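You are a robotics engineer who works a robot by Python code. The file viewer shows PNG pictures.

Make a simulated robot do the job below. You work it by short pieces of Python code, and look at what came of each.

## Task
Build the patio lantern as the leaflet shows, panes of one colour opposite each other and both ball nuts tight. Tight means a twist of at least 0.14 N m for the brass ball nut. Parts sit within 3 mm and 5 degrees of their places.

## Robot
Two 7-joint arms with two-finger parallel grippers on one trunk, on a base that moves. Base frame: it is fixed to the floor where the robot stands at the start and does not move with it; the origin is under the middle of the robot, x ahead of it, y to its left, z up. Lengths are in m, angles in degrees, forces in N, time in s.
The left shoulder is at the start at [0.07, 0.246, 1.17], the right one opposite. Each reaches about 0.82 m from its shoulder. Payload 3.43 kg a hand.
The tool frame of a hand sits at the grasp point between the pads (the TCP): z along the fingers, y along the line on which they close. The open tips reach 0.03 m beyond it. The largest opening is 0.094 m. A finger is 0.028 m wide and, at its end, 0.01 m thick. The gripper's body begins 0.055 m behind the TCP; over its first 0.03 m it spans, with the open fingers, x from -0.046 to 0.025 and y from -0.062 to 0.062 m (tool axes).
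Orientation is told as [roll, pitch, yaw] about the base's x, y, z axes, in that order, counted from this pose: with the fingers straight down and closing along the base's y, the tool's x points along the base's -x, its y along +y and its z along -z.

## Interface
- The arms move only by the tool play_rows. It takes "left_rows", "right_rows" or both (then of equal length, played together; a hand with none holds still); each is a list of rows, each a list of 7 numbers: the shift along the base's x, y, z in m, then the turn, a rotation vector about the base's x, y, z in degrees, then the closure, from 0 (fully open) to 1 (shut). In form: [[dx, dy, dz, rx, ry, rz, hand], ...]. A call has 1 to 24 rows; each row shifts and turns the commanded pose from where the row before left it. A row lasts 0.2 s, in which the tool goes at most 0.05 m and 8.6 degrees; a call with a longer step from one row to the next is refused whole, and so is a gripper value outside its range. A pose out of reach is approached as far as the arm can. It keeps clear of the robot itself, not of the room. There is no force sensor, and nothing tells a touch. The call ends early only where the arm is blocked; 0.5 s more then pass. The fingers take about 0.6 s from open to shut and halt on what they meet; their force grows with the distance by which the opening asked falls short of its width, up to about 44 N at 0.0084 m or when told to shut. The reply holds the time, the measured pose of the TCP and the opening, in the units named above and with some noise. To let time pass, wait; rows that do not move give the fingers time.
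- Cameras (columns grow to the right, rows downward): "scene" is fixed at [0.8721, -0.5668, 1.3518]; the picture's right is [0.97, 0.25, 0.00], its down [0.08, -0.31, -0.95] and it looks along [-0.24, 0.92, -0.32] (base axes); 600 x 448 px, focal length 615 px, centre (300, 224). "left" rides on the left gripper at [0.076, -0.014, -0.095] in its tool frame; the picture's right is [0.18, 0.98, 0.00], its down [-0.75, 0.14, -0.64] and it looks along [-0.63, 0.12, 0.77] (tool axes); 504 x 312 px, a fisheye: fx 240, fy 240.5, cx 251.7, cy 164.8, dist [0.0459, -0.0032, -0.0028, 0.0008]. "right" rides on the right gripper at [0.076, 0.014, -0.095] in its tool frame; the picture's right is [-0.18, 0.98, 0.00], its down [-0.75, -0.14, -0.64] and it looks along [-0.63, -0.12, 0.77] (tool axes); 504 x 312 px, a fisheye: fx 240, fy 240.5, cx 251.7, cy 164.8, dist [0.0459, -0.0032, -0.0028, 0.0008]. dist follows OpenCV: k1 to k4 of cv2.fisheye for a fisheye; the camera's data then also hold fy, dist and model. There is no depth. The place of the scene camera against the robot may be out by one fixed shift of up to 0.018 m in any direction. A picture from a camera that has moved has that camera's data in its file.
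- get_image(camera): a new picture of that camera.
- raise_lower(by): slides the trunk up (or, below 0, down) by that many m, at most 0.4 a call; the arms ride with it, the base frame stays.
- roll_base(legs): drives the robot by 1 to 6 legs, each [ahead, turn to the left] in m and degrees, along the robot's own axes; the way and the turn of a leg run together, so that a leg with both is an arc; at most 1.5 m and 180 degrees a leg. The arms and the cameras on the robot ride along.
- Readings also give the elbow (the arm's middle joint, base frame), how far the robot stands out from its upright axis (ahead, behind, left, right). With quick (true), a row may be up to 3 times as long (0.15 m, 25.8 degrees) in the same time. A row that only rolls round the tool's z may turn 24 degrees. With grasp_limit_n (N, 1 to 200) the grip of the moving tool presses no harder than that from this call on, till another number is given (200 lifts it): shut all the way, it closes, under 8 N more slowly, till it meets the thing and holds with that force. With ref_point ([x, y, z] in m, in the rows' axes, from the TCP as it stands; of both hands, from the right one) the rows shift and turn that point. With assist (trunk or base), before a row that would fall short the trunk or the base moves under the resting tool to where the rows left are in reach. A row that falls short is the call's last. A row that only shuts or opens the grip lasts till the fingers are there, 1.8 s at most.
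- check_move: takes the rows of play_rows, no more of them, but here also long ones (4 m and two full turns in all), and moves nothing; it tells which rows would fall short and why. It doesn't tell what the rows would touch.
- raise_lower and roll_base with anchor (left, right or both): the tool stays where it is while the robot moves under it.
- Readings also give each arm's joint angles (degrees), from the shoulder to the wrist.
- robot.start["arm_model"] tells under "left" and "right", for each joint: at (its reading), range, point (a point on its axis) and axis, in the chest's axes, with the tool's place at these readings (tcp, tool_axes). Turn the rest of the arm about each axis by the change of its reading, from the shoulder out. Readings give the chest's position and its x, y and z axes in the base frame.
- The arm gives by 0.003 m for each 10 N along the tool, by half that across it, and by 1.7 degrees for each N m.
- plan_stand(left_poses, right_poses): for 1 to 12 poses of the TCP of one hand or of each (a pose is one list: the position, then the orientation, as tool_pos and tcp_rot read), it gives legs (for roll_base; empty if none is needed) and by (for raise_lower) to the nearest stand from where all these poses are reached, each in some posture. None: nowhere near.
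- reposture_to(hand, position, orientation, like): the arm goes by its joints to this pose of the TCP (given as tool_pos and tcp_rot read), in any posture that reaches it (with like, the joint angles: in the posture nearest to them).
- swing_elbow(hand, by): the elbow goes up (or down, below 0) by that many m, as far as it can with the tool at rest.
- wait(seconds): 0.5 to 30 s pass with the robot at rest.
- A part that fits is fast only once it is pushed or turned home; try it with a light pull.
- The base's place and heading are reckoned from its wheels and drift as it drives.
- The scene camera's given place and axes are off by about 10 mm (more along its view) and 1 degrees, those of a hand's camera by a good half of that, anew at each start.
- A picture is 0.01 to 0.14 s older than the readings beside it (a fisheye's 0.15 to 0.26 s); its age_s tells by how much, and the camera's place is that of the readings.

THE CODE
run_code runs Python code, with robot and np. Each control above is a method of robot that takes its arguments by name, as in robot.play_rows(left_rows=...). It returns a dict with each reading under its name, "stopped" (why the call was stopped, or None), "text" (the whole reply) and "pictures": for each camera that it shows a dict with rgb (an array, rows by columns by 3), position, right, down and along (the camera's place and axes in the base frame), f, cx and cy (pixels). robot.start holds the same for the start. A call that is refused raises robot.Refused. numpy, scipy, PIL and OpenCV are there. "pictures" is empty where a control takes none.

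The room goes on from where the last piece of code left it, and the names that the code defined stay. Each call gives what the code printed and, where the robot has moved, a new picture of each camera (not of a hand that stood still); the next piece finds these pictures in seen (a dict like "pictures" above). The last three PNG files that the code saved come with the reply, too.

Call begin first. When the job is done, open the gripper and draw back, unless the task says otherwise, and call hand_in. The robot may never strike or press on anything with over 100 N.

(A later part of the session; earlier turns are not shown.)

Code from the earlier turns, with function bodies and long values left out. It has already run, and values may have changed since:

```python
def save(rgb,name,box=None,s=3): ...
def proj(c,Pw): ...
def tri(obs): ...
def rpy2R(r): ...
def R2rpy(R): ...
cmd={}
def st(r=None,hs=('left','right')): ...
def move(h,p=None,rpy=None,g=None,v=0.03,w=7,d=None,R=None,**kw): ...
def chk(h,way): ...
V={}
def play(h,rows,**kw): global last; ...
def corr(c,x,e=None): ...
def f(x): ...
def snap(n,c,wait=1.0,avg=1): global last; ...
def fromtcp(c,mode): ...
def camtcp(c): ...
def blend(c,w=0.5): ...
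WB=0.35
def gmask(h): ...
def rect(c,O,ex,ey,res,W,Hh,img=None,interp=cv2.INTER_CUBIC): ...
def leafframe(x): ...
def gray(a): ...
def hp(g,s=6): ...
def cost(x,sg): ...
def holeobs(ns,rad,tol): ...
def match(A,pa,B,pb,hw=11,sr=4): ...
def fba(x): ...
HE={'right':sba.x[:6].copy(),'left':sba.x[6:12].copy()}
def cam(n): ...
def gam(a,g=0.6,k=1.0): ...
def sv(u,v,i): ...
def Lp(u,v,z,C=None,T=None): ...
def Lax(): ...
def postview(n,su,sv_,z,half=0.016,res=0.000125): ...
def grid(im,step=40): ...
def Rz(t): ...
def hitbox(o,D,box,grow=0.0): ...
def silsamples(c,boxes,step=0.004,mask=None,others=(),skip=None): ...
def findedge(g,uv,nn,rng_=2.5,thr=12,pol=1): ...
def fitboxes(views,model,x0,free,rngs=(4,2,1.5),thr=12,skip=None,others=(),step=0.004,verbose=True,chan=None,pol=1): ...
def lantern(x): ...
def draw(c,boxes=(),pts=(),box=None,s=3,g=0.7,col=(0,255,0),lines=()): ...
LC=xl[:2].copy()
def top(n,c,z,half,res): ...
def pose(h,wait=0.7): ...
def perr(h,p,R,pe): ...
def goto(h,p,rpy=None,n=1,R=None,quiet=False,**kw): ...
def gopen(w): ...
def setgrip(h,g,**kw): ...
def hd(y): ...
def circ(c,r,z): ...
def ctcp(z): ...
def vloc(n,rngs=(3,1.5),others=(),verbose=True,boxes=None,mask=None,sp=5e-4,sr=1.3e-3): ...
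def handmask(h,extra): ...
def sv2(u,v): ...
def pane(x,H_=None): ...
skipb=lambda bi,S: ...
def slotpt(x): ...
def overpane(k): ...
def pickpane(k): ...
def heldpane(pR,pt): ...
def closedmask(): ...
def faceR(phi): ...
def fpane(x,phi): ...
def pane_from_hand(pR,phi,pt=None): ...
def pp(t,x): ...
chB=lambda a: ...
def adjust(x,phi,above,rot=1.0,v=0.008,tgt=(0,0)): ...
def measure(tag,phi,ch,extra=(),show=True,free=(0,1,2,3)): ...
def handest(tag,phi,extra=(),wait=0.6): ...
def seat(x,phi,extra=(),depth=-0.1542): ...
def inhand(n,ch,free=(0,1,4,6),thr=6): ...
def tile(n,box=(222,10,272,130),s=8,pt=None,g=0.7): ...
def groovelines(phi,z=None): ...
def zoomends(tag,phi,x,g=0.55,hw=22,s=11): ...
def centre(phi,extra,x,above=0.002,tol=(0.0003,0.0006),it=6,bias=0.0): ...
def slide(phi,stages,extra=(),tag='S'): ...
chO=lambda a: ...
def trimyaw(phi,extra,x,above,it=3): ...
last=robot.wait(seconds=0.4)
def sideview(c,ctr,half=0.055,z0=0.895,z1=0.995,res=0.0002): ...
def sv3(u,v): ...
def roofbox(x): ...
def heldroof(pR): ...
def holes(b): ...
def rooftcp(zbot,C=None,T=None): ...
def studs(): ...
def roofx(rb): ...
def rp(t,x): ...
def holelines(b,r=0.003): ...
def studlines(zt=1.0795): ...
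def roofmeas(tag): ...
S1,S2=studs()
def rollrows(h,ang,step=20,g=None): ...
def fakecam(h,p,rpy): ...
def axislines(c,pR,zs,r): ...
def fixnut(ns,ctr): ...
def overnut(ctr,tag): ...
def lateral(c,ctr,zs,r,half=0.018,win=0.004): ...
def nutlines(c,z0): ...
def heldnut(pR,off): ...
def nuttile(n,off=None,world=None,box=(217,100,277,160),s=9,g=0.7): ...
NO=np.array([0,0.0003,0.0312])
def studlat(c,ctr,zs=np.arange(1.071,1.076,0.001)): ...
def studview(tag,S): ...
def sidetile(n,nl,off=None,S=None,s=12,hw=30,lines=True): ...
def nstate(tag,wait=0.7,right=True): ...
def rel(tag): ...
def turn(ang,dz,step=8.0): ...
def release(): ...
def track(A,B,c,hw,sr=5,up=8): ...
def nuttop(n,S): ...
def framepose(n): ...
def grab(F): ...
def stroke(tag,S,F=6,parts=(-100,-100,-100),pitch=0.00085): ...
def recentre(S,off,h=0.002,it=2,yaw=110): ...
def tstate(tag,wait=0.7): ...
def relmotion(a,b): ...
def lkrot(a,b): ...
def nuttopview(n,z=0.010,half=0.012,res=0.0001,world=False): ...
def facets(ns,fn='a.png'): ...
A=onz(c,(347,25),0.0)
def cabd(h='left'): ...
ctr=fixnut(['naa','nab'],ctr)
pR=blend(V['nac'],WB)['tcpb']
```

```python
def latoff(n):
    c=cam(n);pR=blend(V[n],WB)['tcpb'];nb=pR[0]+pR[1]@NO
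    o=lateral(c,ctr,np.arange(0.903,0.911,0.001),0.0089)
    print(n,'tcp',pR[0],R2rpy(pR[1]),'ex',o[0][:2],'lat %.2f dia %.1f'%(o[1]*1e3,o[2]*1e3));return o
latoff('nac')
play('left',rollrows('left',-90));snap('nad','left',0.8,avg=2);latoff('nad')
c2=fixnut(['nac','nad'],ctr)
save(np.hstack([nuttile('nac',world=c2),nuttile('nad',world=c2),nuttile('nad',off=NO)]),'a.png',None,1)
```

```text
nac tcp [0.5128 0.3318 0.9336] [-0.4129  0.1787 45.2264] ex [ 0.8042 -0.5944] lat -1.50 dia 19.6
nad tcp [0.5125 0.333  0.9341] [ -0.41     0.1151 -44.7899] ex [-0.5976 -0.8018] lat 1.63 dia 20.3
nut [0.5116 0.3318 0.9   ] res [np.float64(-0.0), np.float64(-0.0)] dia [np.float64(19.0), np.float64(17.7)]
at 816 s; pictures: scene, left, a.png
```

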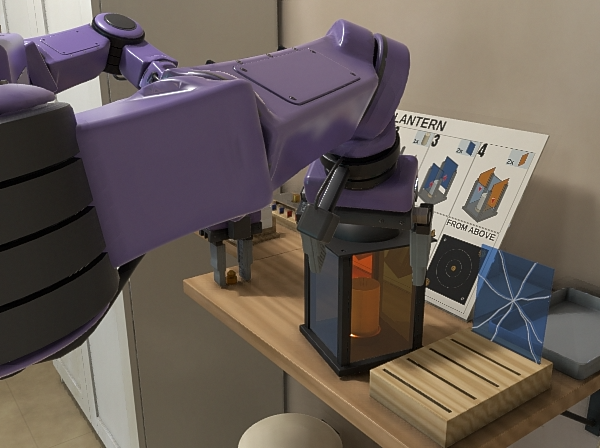

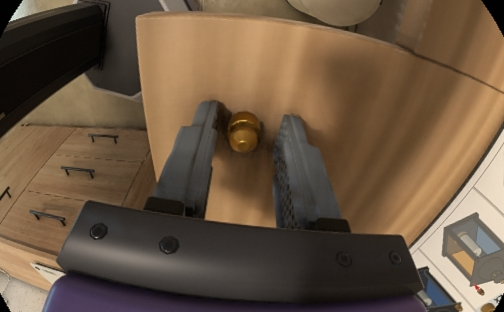

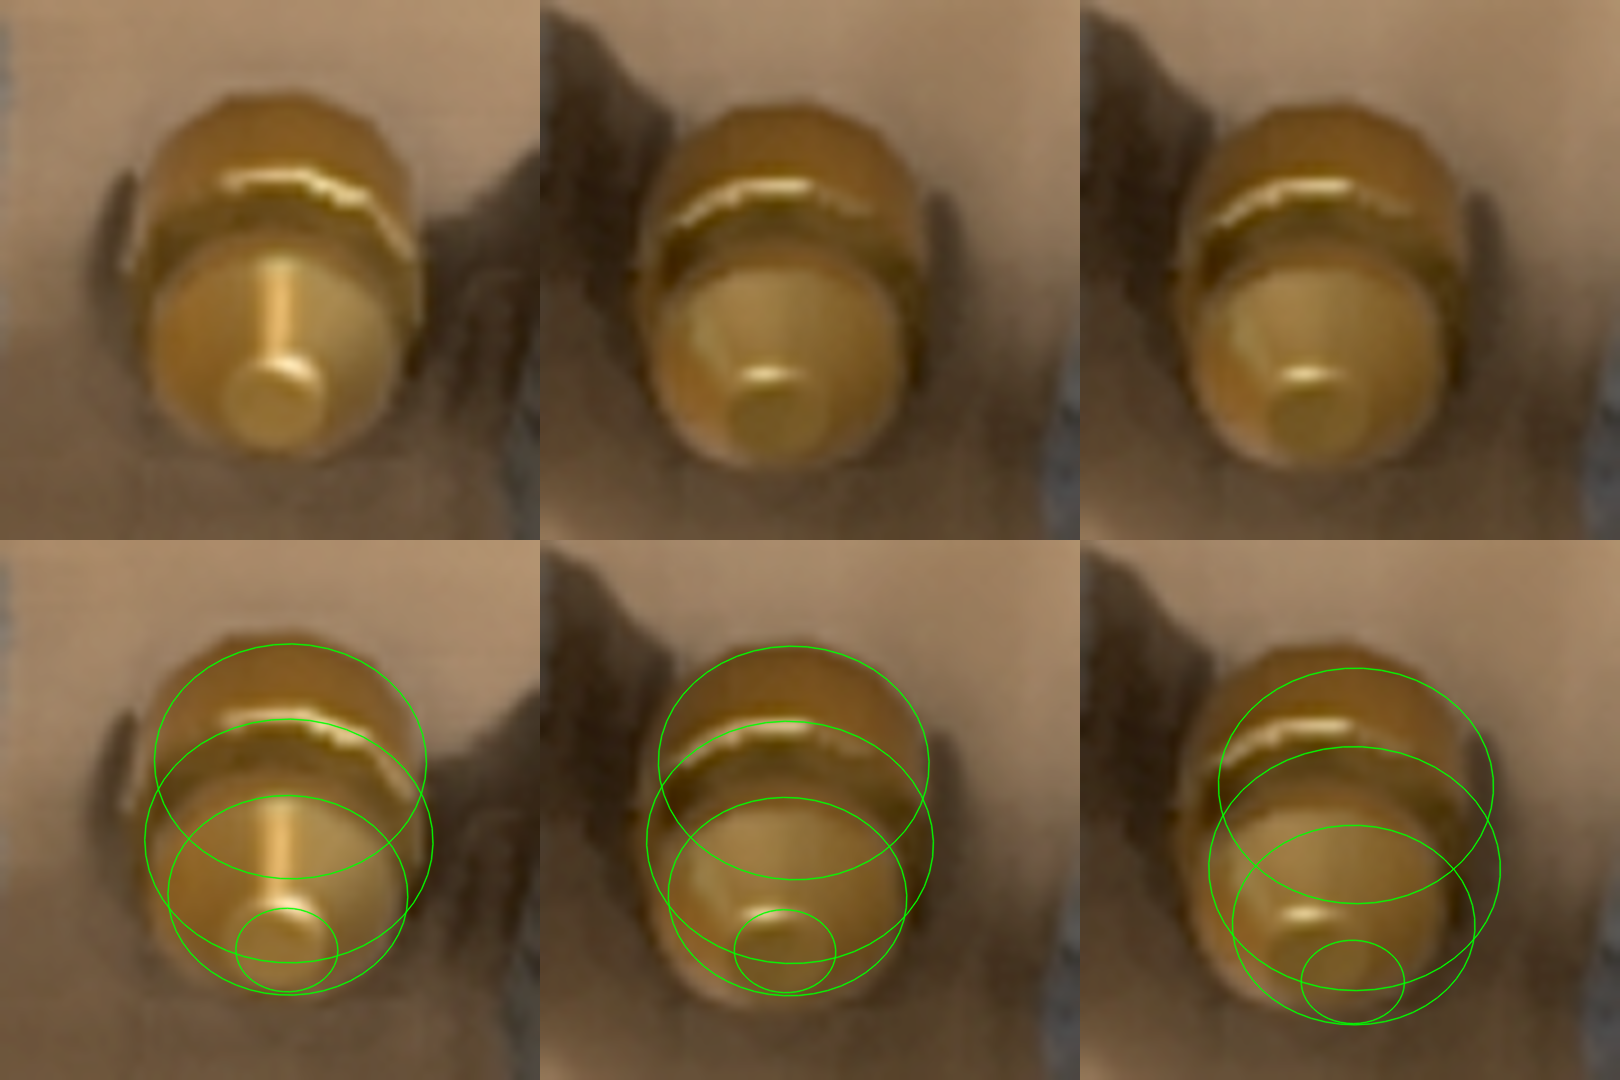

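```python
T=c2+[0,0,0.0215]
X,r=tri([(cam('nac'),proj(cam('nac'),T)+np.array([-12,-10])/9),(cam('nad'),proj(cam('nad'),T)+np.array([-10,2])/9)]);print(X,r)
ctr=np.r_[X[:2],0.9]
pR=blend(V['nad'],WB)['tcpb'];nb=pR[0]+pR[1]@NO
e=ctr-nb;print('err',e*1e3)
cmd['left']=pR
move('left',[ctr[0],ctr[1],0.9325]-np.r_[(rpy2R([0,0,-45])@NO)[:2],0],[0,0,-45],v=0.003)
snap('nae','left',0.8,avg=2);pR=blend(V['nae'],WB)['tcpb'];print(pR[0]+pR[1]@NO,R2rpy(pR[1]))
save(np.hstack([nuttile('nae',world=ctr),nuttile('nae',off=NO)]),'a.png',None,1)
```

```text
[0.5118 0.3311 0.921 ] [array([ 0.2, -0.2]), array([0.2, 0.2])]
err [-0.7329 -2.0057 -2.8495]
[0.513  0.3302 0.9011] [  0.057   -0.0797 -45.2516]
at 817 s; pictures: scene, a.png
```

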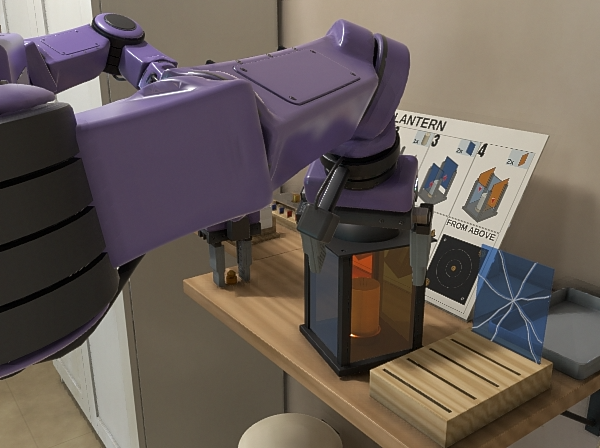

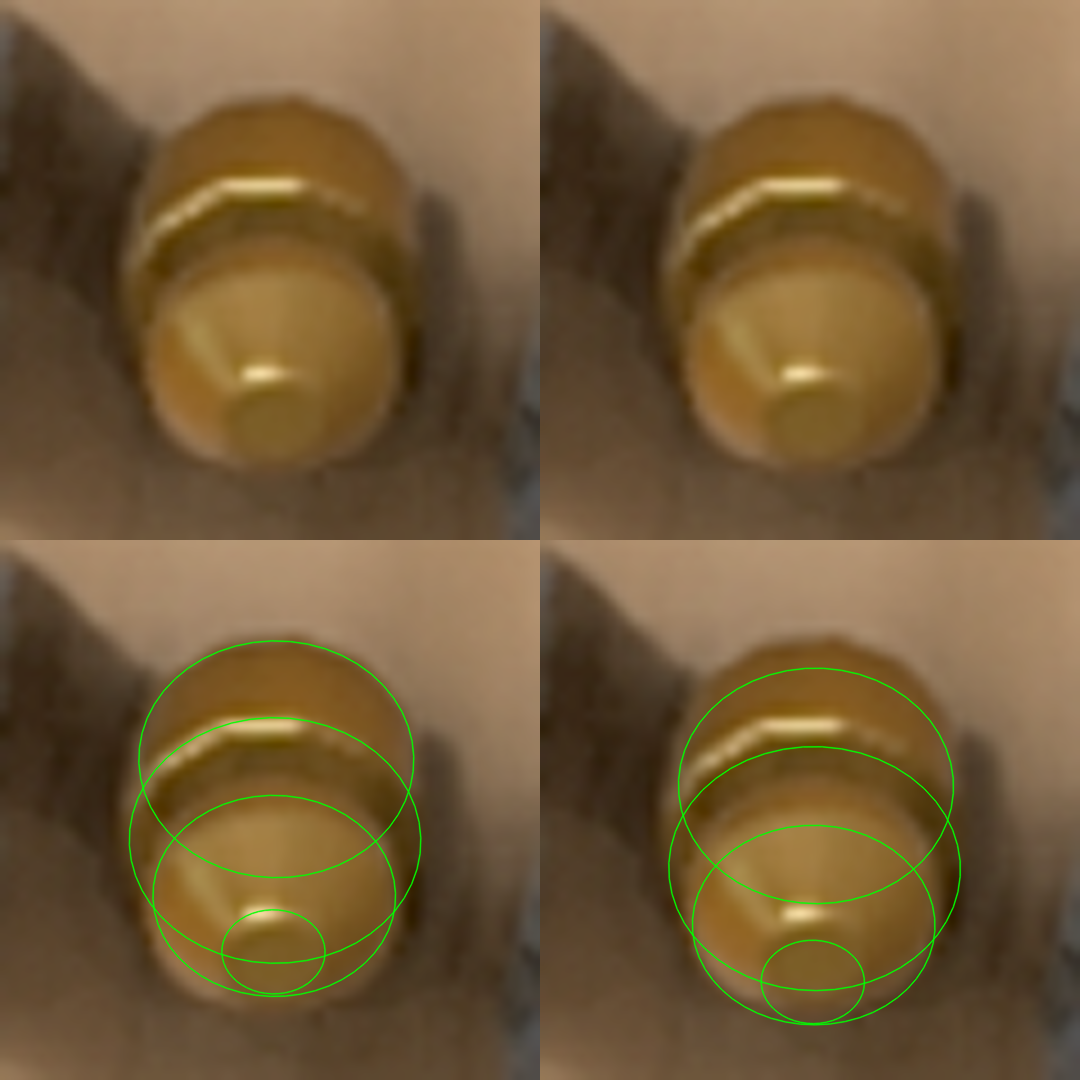

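```python
def trim(tgt,yaw,tag,it=5,tol=0.0004,tolz=0.0006):
    Rt=rpy2R([0,0,yaw])
    for i in range(it):
        snap(tag,'left',0.7,avg=2);p,R=blend(V[tag],WB)['tcpb'];e=tgt-(p+R@NO)
        print('  trim',np.round(e*1e3,2),np.round(R2rpy(R),2))
        if np.abs(e[:2]).max()<tol and abs(e[2])<tolz: return True
        if i==it-1: return False
        cmd['left']=(p,R);move('left',tgt-Rt@NO,R=Rt,v=0.003)
trim(np.r_[ctr[:2],0.9002],-45,'naf')
save(np.hstack([nuttile('naf',world=ctr),nuttile('naf',off=NO)]),'a.png',None,1)
```

```text
trim [-1.15  0.75 -0.91] [  0.06  -0.08 -45.25]
  trim [-0.45 -0.29  0.25] [  0.05  -0.01 -44.73]
  trim [-0.49 -0.51  0.35] [  0.05  -0.07 -45.21]
  trim [0.7  1.59 0.08] [  0.02  -0.05 -44.72]
  trim [ 0.08 -1.29  0.91] [  0.02  -0.03 -45.26]
at 823 s; pictures: scene, a.png
```

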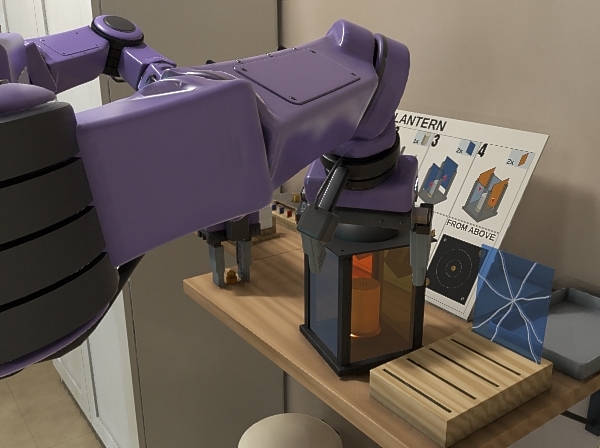

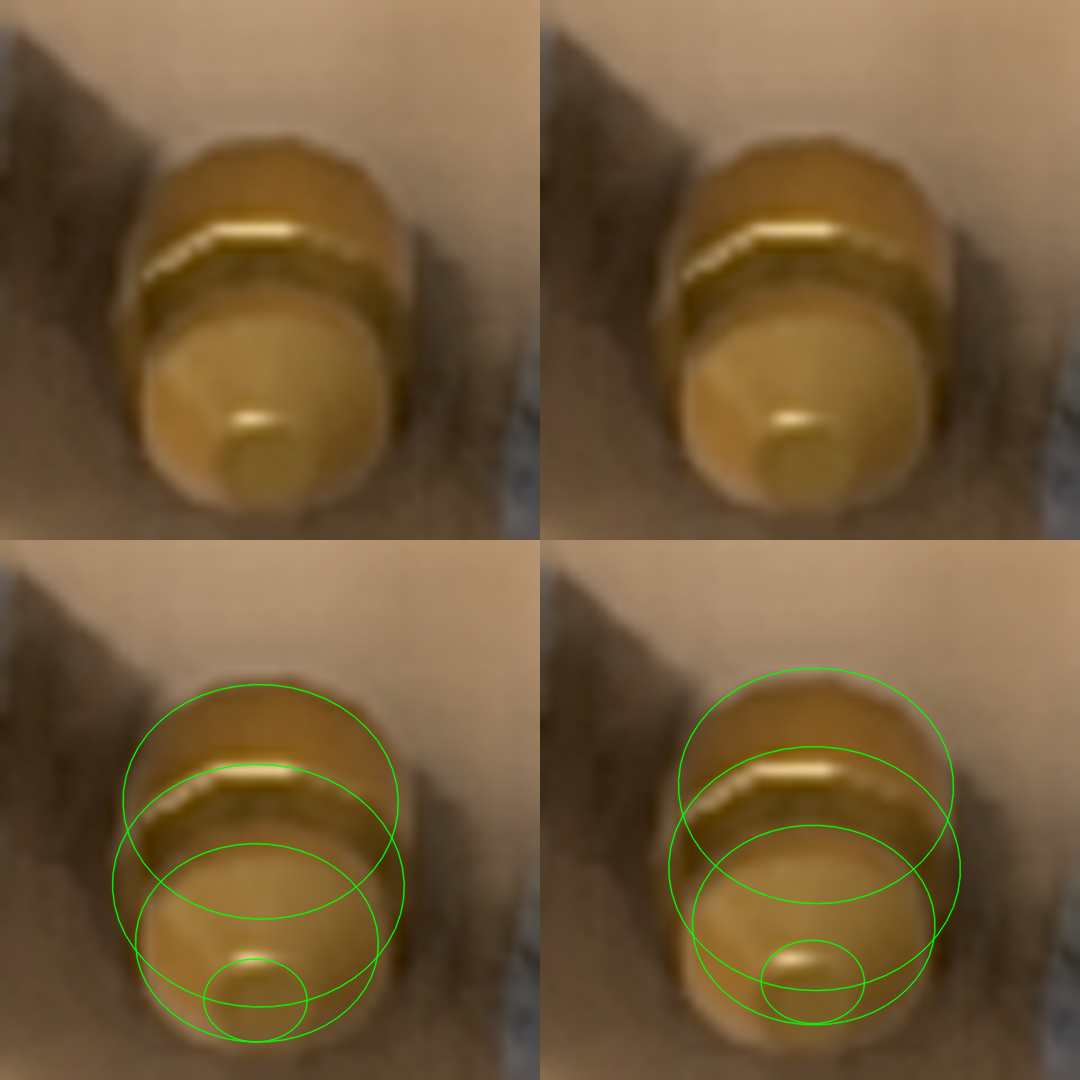

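```python
def trim2(tgt,yaw,tag,it=10,tol=(0.0004,0.0009,0.0006),gain=0.8):
    Rt=rpy2R([0,0,yaw])
    for i in range(it):
        snap(tag,'left',0.7,avg=2);p,R=blend(V[tag],WB)['tcpb'];e=tgt-(p+R@NO);et=Rt.T@e
        print('  trim (tool)',np.round(et*1e3,2),np.round(R2rpy(R),2))
        if (np.abs(et)<np.array(tol)).all(): return True
        if i==it-1: return False
        cmd['left']=(p,R);move('left',p+gain*(tgt-Rt@NO-p),R=Rt,v=0.003)
ok=trim2(np.r_[ctr[:2],0.9004],-45,'nag');print(ok)
if ok:
    play('left',[[0,0,0,0,0,0,gopen(0.029)],[0,0,0,0,0,0,gopen(0.023)]])
    print(setgrip('left',1.0,grasp_limit_n=15))
    snap('nah','left',0.8,avg=2)
    save(np.hstack([nuttile('nag',off=NO),nuttile('nah',off=NO)]),'a.png',None,1)
```

```text
trim (tool) [-0.95 -0.83 -1.11] [  0.02  -0.02 -45.26]
  trim (tool) [-0.5  -0.72  1.27] [  0.1   -0.02 -44.7 ]
  trim (tool) [-0.05  1.61 -0.18] [  0.02  -0.02 -45.27]
  trim (tool) [ 1.19 -0.3   0.73] [  0.05   0.01 -45.29]
  trim (tool) [-0.33  1.17 -0.09] [  0.04   0.03 -44.77]
  trim (tool) [-0.06 -1.18 -0.98] [  0.01   0.05 -44.77]
  trim (tool) [-0.57 -0.23 -1.  ] [ -0.47   0.3  -45.25]
  trim (tool) [0.83 0.56 0.64] [  0.34  -0.28 -44.79]
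  trim (tool) [-0.47 -0.33  0.09] [ -0.03   0.02 -44.85]
  trim (tool) [-0.29 -1.16 -0.03] [ -0.11   0.08 -45.27]
False
at 835 s; pictures: scene
```

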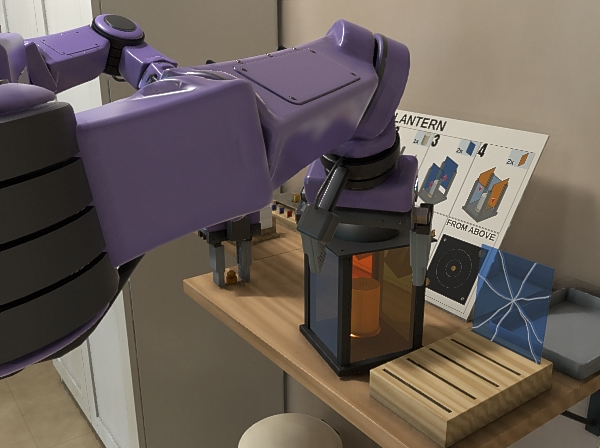

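```python
play('left',[[0,0,0,0,0,0,gopen(0.029)],[0,0,0,0,0,0,gopen(0.023)]])
print(setgrip('left',1.0,grasp_limit_n=15))
snap('nah','left',0.8,avg=2);pR=blend(V['nah'],WB)['tcpb'];print(pR[0]+pR[1]@NO,R2rpy(pR[1]))
move('left',d=[0,0,0.03],v=0.01)
snap('nai','left',0.8,avg=2);print(last['left_opening'])
save(np.hstack([nuttile('nag',off=NO),nuttile('nah',off=NO),nuttile('nai',off=NO)]),'a.png',None,1)
```

```text
0.0172
[0.5112 0.3304 0.9004] [ -0.0965   0.0842 -45.4116]
0.0172
at 840 s; pictures: scene, left, a.png
```

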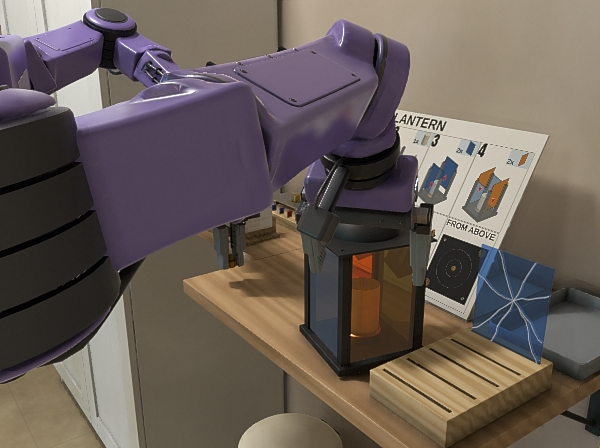

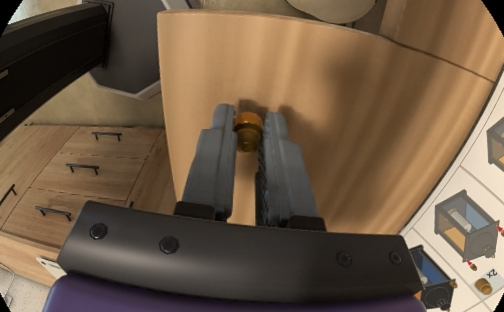

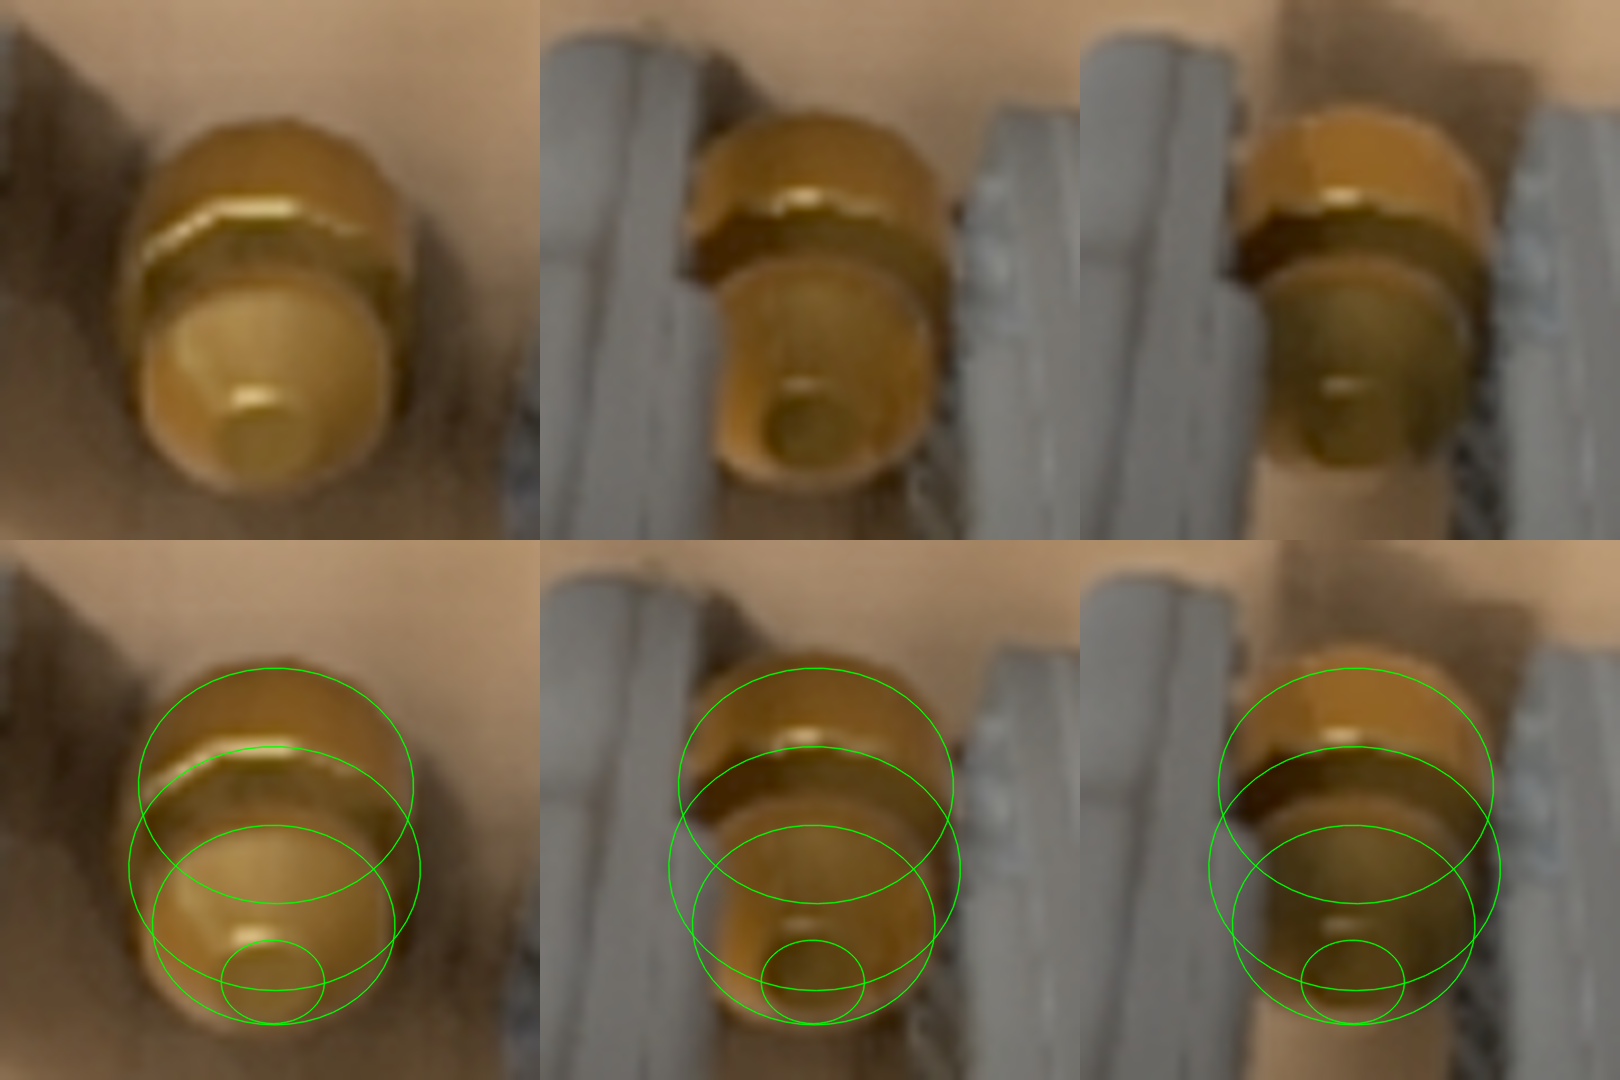

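```python
NO1=NO.copy();NO=np.array([0.0006,0.0003,0.0318])
way=[((0.511,0.33,1.08),[0,0,0]),((0.58,0.29,1.21),[0,0,20]),((S2[0],S2[1],1.21),[0,0,20]),((S2[0],S2[1],1.128),[0,0,20]),((S2[0],S2[1],1.128),[0,0,110]),((S2[0],S2[1],1.103),[0,0,110]),((S2[0],S2[1],1.103),[0,0,10]),((S2[0],S2[1],1.103),[0,0,-90]),((S2[0],S2[1],1.103),[0,0,-190])]
chk('left',way[:4])
```

```text
left hand would fall short: row 3, 4 (row 3: the arm is stretched; short by 0.036 m and 0.0 degrees; no clear posture reaches the last pose from here; it does with the base 0.1 m ahead and 0.0 to the left; it does with the tool turned by [10.0, -28.0, 0.0] degrees about the base axes; with assist the robot looks for a place from which the rows are in reach)
at 840 s; pictures: scene
```

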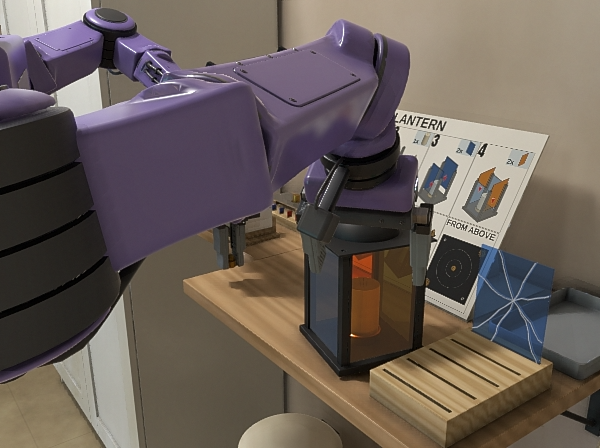

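```python
P=np.array([0.5615,0.2837,0.9])
print(last['stands out']);st()
chk('right',[((0.74,-0.01,1.22),[0,0,90]),((0.62,0.10,1.22),[0,0,90]),((P[0],P[1],1.12),[0,0,90]),((P[0],P[1],0.932),[0,0,90]),((P[0],P[1],0.932),[0,0,45]),((P[0],P[1],0.932),[0,0,135])])
chk('right',[((0.78,0.0,1.21),[0,0,90]),((S2[0],S2[1],1.21),[0,0,90]),((S2[0],S2[1],1.103),[0,0,90]),((S2[0],S2[1],1.103),[0,0,160]),((S2[0],S2[1],1.103),[0,0,230]),((S2[0],S2[1],1.103),[0,0,130]),((S2[0],S2[1],1.103),[0,0,30]),((S2[0],S2[1],1.103),[0,0,-60])])
chk('left',[((P[0],P[1],0.97),[0,0,0]),((P[0],P[1],0.932),[0,0,0]),((P[0],P[1],1.1),[0,0,0]),((0.45,0.50,1.18),[0,0,-30])])
am=robot.start['arm_model'];print(am['right'])
```

```text
[0.494, 0.272, 0.536, 0.599]
left [0.5112, 0.3314, 0.9625] [-0.1, 0.1, -45.4] open 0.0172 J [113.5, 52.1, 49.6, 124.5, -68.5, -76.2, 8.5] elb [0.2397, 0.4655, 1.2933]
right [0.7897, -0.0117, 1.1166] [0.3, -25.1, 87.0] open 0.0937 J [129.8, 81.6, 58.4, 128.9, -54.7, -80.3, 16.0] elb [0.7044, -0.4145, 1.2675]
t 839.8 stopped None base [0.2952, -0.0549, 34.9] chest [0.2938, -0.0565, 1.2365]
right hand would fall short: row 3, 4, 5, 6 (row 3: the arm would meet the other arm; short by 0.026 m and 0.0 degrees; the last pose is in reach with the trunk moved by -0.25 m; with assist the robot looks for a place from which the rows are in reach)
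every row is in reach
every row is in reach
{'at': [130.28, 18.55, 70.47, 83.63, 92.47, 110.04, -157.07], 'range': [[-66.0, 170.0], [-23.0, 147.0], [-147.0, 147.0], [2.0, 144.0], [-164.0, 164.0], [-164.0, 164.0], [-172.0, 172.0]], 'point': [[0.0698, -0.1772, 0.0001], [0.0698, -0.2464, 0.0], [0.1327, -0.2741, 0.0533], [0.2924, -0.3121, 0.1757], [0.3682, -0.2332, 0.1948], [0.487, -0.0392, 0.1964], [0.487, -0.0392, 0.1414]], 'axis': [[0.0, -1.0, -0.0001], [0.6466, 0.0001, -0.7628], [0.7232, -0.3183, 0.6129], [-0.5282, 0.3168, 0.7878], [0.5224, 0.8527, 0.0074], [-0.3375, 0.7977, -0.4997], [0.0001, 0.0006, -1.0]], 'slides': [False, False, False, False, False, False, False], 'tcp': [0.487, -0.0391, 0.0064], 'tool_axes': [[-1.0, -0.0003, -0.0001], [-0.0003, 1.0, 0.0006], [0.0001, 0.0006, -1.0]]}
at 840 s; pictures: scene
```

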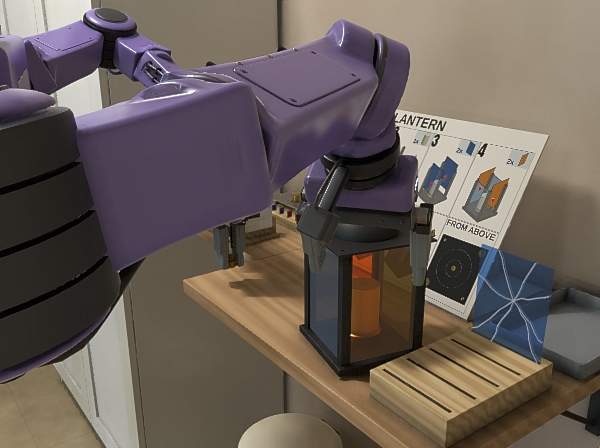

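```python
move('left',[P[0],P[1],0.9625],[0,0,0],v=0.02)
move('left',[P[0],P[1],0.937],v=0.008)
for i in range(5):
    snap('sd','left',0.6);p,R=blend(V['sd'],WB)['tcpb'];nb=p+R@NO;print(nb,R2rpy(R))
    if nb[2]<0.9002: break
    move('left',d=[0,0,-max(min(nb[2]-0.8997,0.003),0.0008)],v=0.003)
snap('sd1','left',0.6,avg=2)
save(np.hstack([nuttile('nai',off=NO),nuttile('sd1',off=NO)]),'a.png',None,1)
```

```text
[0.5613 0.2831 0.9061] [ 0.1948  0.2426 -0.0195]
[0.5612 0.2836 0.9027] [ 0.1823  0.1814 -0.0621]
[0.5602 0.2823 0.8998] [ 0.2086  0.2816 -0.0323]
at 846 s; pictures: scene, left, a.png
```

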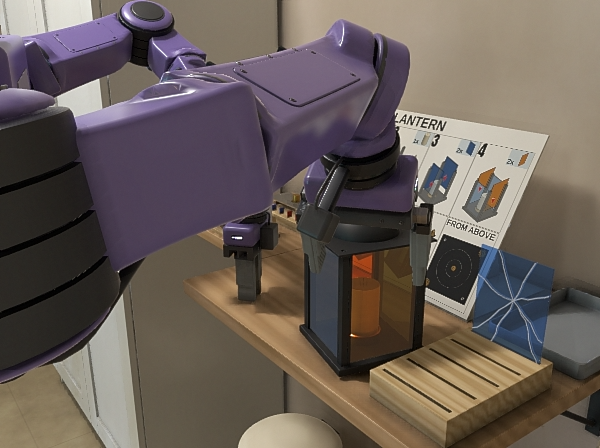

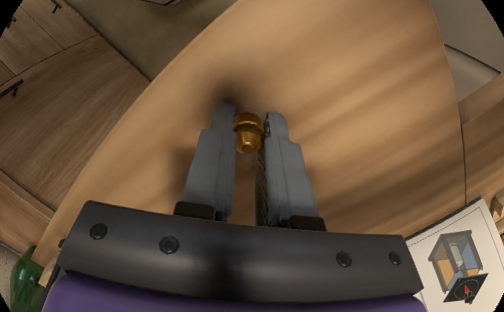

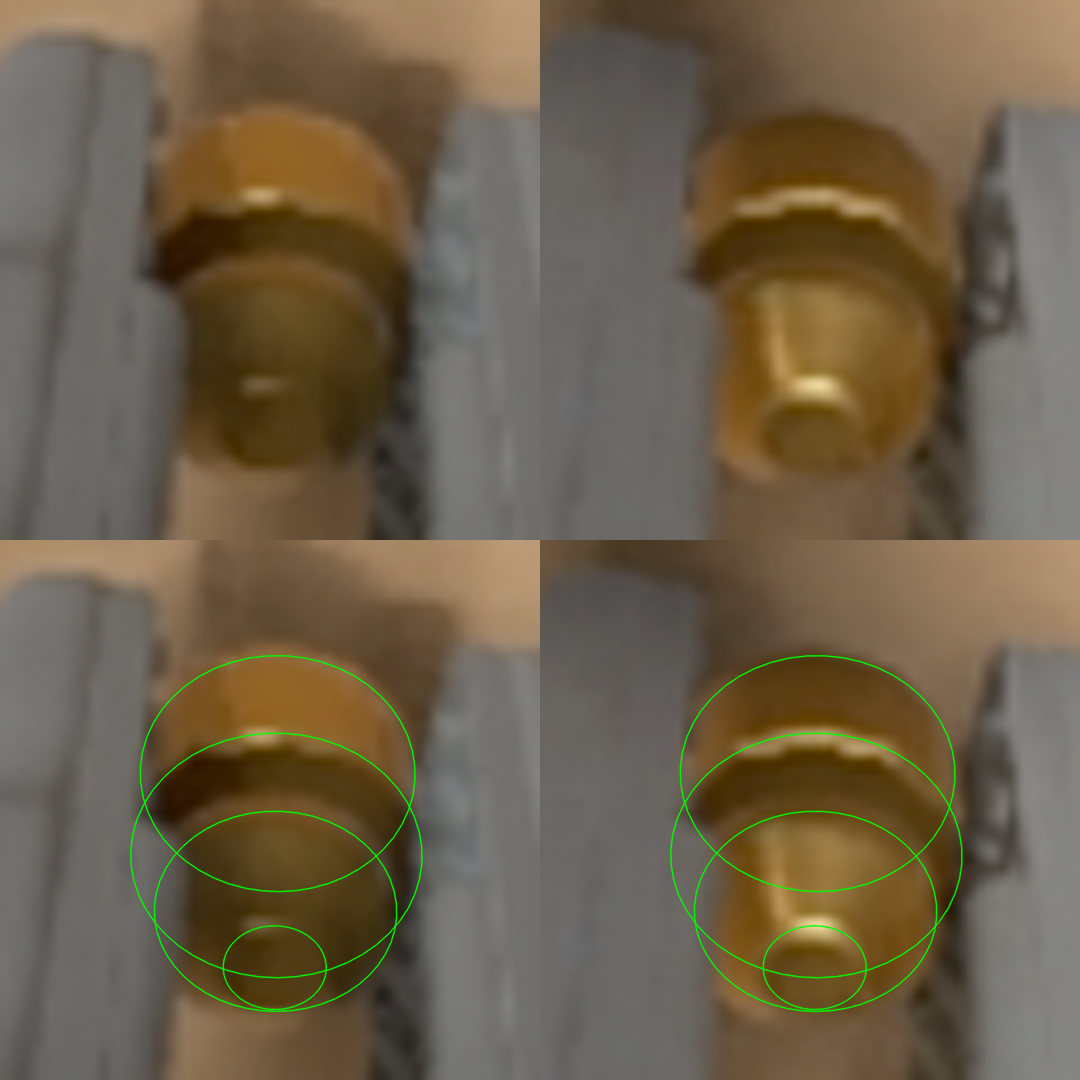

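```python
play('left',[[0,0,0,0,0,0,gopen(0.023)],[0,0,0,0,0,0,gopen(0.03)],[0,0,0,0,0,0,gopen(0.038)]])
snap('sd2','left',0.7,avg=2);p,R=blend(V['sd2'],WB)['tcpb'];P2=p+R@NO;P2[2]=0.9;print(P2)
move('left',d=[0,0,0.04],v=0.012);move('left',[P[0],P[1],1.12])
move('left',[0.50,0.40,1.17],[0,0,-20],g=0);st(hs=['left']);print(cabd())
assert cabd()>0.12
save(np.hstack([nuttile('sd1',off=NO),nuttile('sd2',off=NO)]),'a.png',None,1)
chk('left',[((0.47,0.51,1.19),[0,0,-40])])
```

```text
[0.5607 0.2829 0.9   ]
left [0.4994, 0.4007, 1.1692] [-0.1, 0.1, -20.3] open 0.0939 J [139.1, 61.4, 55.8, 116.3, -30.7, -109.7, 28.3] elb [0.1675, 0.4505, 1.3493]
t 853.0 stopped None base [0.2952, -0.0549, 34.9] chest [0.2946, -0.0569, 1.2382]
0.1364256524691941
every row is in reach
at 853 s; pictures: scene, left, a.png
```

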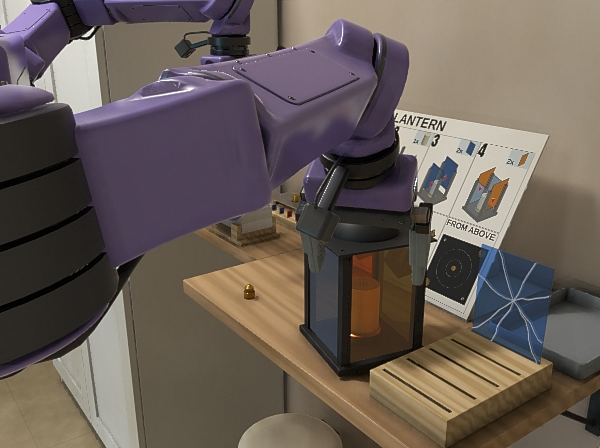

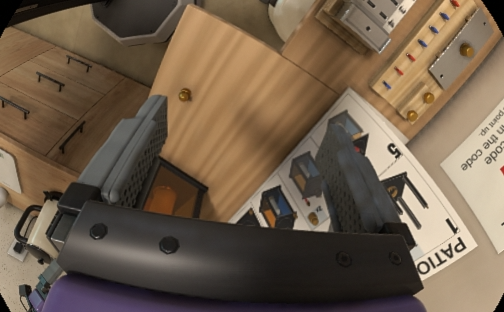

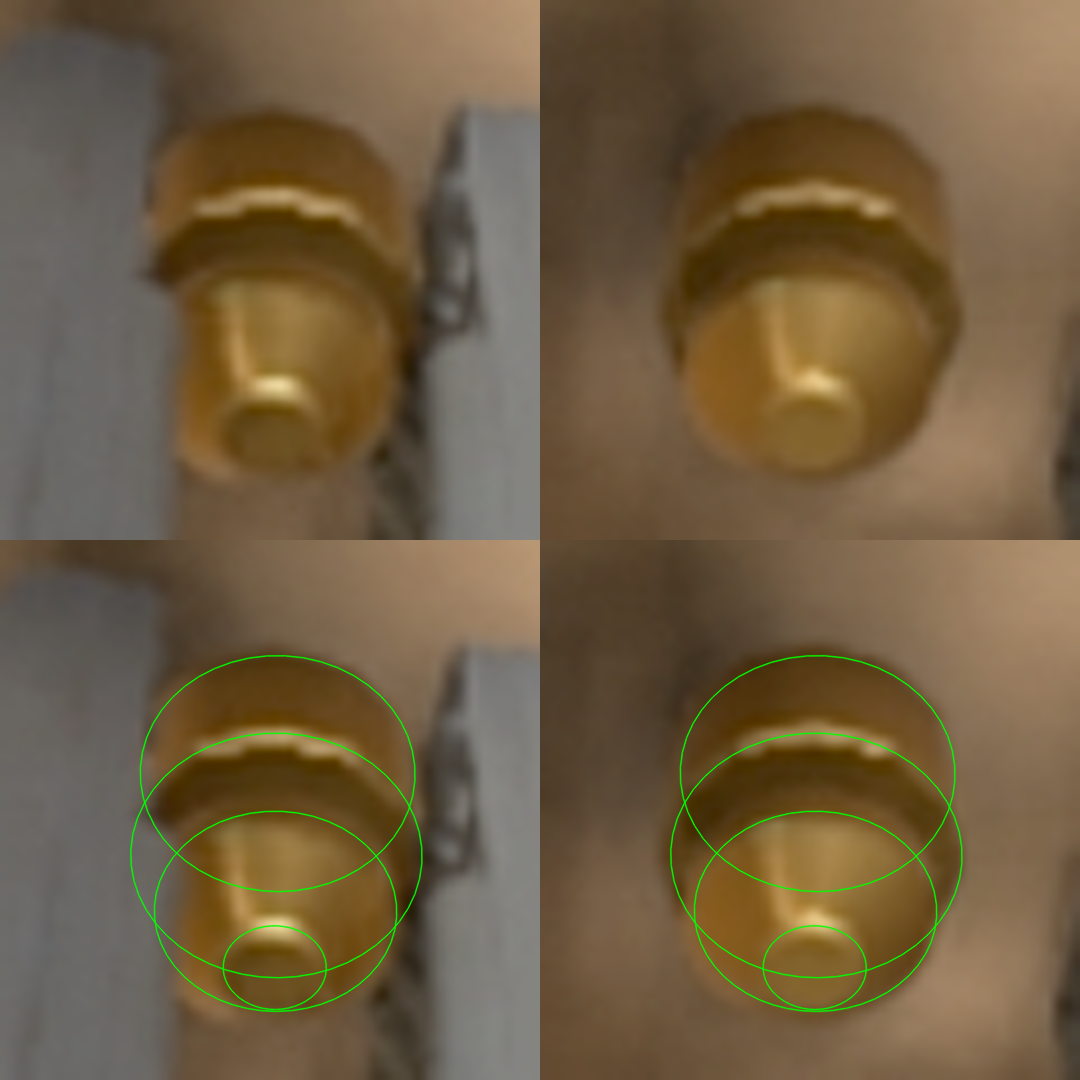

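```python
move('left',[0.47,0.51,1.19],[0,0,-40],v=0.02);st(hs=['left']);print(cabd(),np.linalg.norm(np.array(last['left_elbow'])[:2]-A[:2]))
P=P2
chk('right',[((0.74,-0.01,1.22),[0,0,90]),((0.62,0.10,1.22),[0,0,90]),((P[0],P[1],1.12),[0,0,90]),((P[0],P[1],0.932),[0,0,90]),((P[0],P[1],0.932),[0,0,0]),((P[0],P[1],0.932),[0,0,135])])
```

```text
left [0.4704, 0.5113, 1.1903] [0.0, 0.2, -40.2] open 0.0939 J [135.6, 68.6, 59.0, 101.9, -30.1, -122.6, -2.5] elb [0.1423, 0.4553, 1.3176]
t 854.8 stopped None base [0.2952, -0.0549, 34.9] chest [0.2937, -0.0564, 1.2382]
0.11478725246919413 0.16329564617565698
every row is in reach
at 855 s; pictures: scene, left
```

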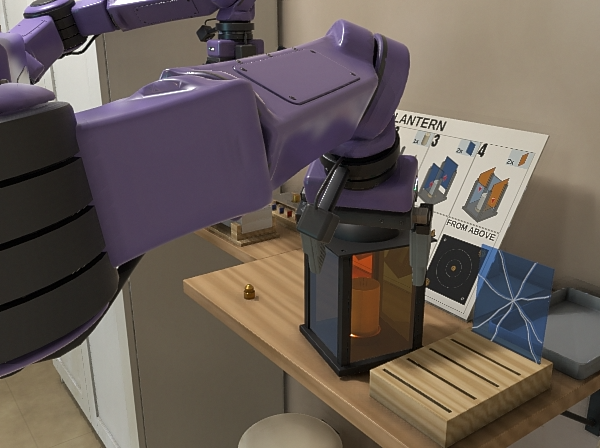

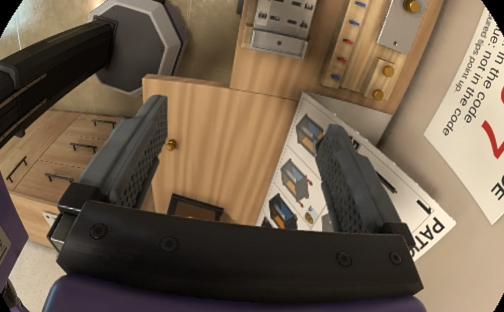

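```python
def segd(a,b,q):
    t=np.clip((q-a)@(b-a)/((b-a)@(b-a)),0,1);return np.linalg.norm(a+t*(b-a)-q)
def fore():
    e=np.array(last['right_elbow']);p,R=pose('right');w=p-R[:,2]*0.19
    print('  elbow',e,'forearm to knob %.3f nut1 %.3f front-right corner %.3f'%(segd(e,w,np.r_[LC[:2],1.146]),segd(e,w,np.r_[S1[:2],1.093]),segd(e,w,Lp(-0.068,-0.068,1.07))))
move('right',[0.74,-0.01,1.22],[0,0,90],g=gopen(0.036));fore()
move('right',[0.62,0.10,1.22]);fore()
move('right',[P[0],P[1],1.17],[0,0,60]);fore()
move('right',[P[0],P[1],1.07],[0,0,45]);fore();st()
```

```text
elbow [ 0.7181 -0.3426  1.3701] forearm to knob 0.324 nut1 0.378 front-right corner 0.353
  elbow [ 0.7089 -0.2219  1.4318] forearm to knob 0.309 nut1 0.335 front-right corner 0.362
  elbow [ 0.6316 -0.0425  1.4226] forearm to knob 0.294 nut1 0.302 front-right corner 0.358
  elbow [ 0.6323 -0.0187  1.3953] forearm to knob 0.237 nut1 0.224 front-right corner 0.302
left [0.4704, 0.5114, 1.1902] [0.0, 0.3, -40.2] open 0.0939 J [135.7, 68.5, 59.0, 101.9, -30.0, -122.8, -2.3] elb [0.1433, 0.4584, 1.3175]
right [0.5593, 0.282, 1.0715] [0.3, 0.0, 45.0] open 0.0362 J [128.2, -12.2, 57.3, 83.8, -21.4, -72.9, 81.9] elb [0.631, -0.0189, 1.3965]
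t 864.5 stopped None base [0.2952, -0.0549, 34.9] chest [0.2936, -0.0563, 1.2381]
at 864 s; pictures: scene, right
```

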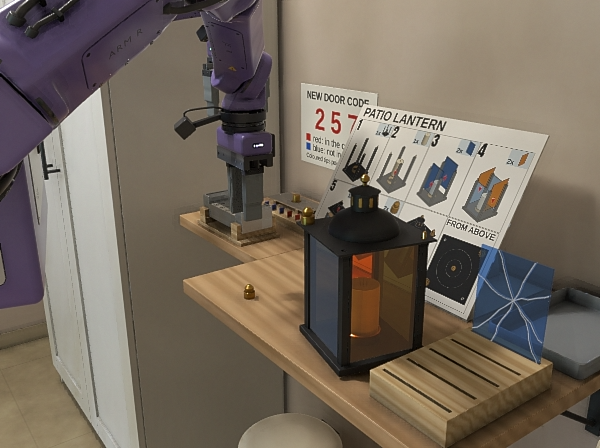

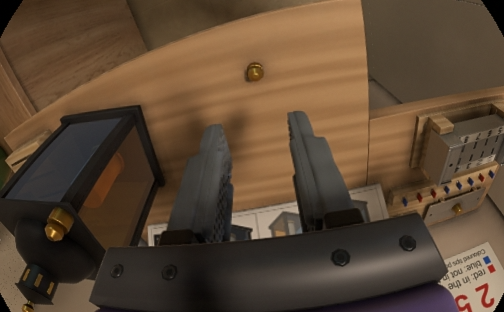

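```python
NR=np.array([0,0,0.0312])
def rtile(n,off=None,world=None,s=9,g=0.7,hw=30):
    c=corr(blend(V[n],WB),HE['right']);pR=blend(V[n],WB)['tcpb']
    m=proj(c,(pR[0]+pR[1]@(off-[0,0,0.01])) if off is not None else np.r_[world[:2],0.91]);box=(int(m[0]-hw),int(m[1]-hw),int(m[0]-hw)+2*hw,int(m[1]-hw)+2*hw)
    return np.vstack([draw(c,box=box,s=s,g=g),draw(c,lines=heldnut(pR,off) if off is not None else nutlines(world,0.9),box=box,s=s,g=g)])
move('right',[P[0],P[1],0.975],[0,0,0],v=0.02);fore();snap('ra','right',0.8,avg=2)
play('right',rollrows('right',90));snap('rb','right',0.8,avg=2);fore()
ctr=fixnut(['ra','rb'],P)
save(np.hstack([rtile('ra',world=ctr,s=10,hw=25),rtile('rb',world=ctr,s=10,hw=25)]),'a.png',None,1)
```

```text
elbow [0.6364 0.0093 1.3475] forearm to knob 0.193 nut1 0.159 front-right corner 0.248
  elbow [ 0.6798 -0.0076  1.2964] forearm to knob 0.168 nut1 0.142 front-right corner 0.211
nut [0.5614 0.2831 0.9   ] res [np.float64(-0.0), np.float64(0.0)] dia [np.float64(18.3), np.float64(21.3)]
at 871 s; pictures: scene, right, a.png
```

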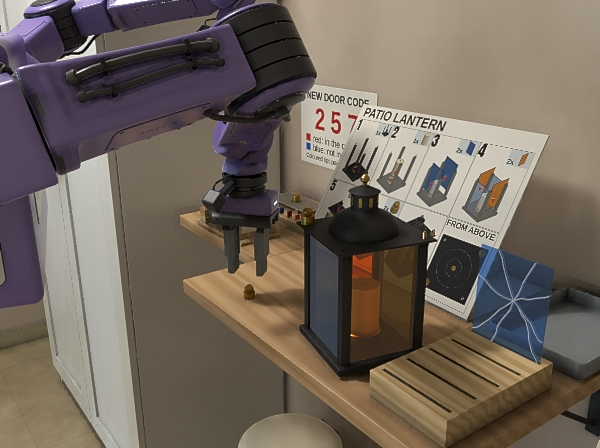

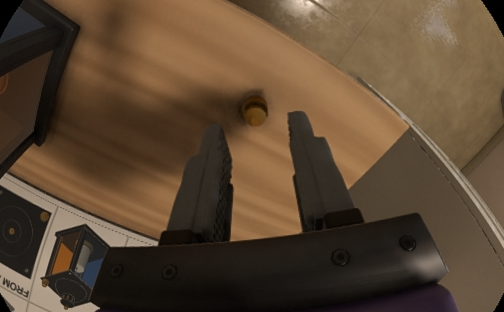

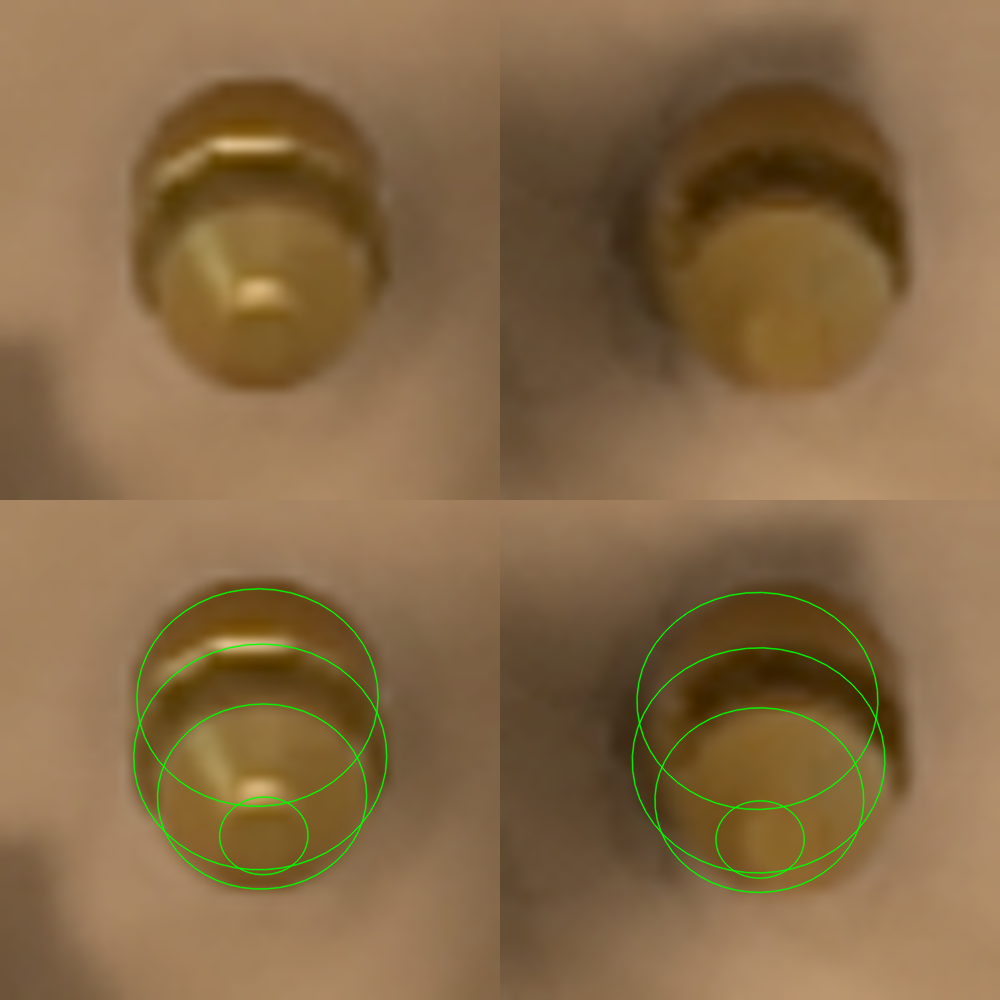

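```python
ctr=np.array([0.5598,0.2831,0.9])
play('right',rollrows('right',-135));fore()
move('right',[ctr[0],ctr[1],0.95],[0,0,-45],v=0.015);fore()
goto('right',[ctr[0],ctr[1],0.936],[0,0,-45],v=0.008,n=1);fore()
snap('rc1','right',0.8,avg=2)
play('right',rollrows('right',80));snap('rc2','right',0.8,avg=2);fore()
for n in('rc1','rc2'): pR=blend(V[n],WB)['tcpb'];print(pR[0],R2rpy(pR[1]))
save(np.hstack([rtile('rc1',world=ctr),rtile('rc2',world=ctr)]),'a.png',None,1)
```

```text
elbow [0.6191 0.0161 1.3566] forearm to knob 0.200 nut1 0.162 front-right corner 0.256
  elbow [0.6266 0.0194 1.3375] forearm to knob 0.190 nut1 0.147 front-right corner 0.240
 err [-0.11 -0.21  0.95] [-0.11 -0.1  -0.29]
  elbow [0.6213 0.0225 1.3303] forearm to knob 0.187 nut1 0.139 front-right corner 0.234
  elbow [0.6668 0.009  1.2871] forearm to knob 0.161 nut1 0.122 front-right corner 0.200
[0.5596 0.2831 0.9345] [  0.2095   0.262  -44.7378]
[0.5599 0.2833 0.9356] [ 0.2136  0.23   35.1303]
at 882 s; pictures: scene, right, a.png
```

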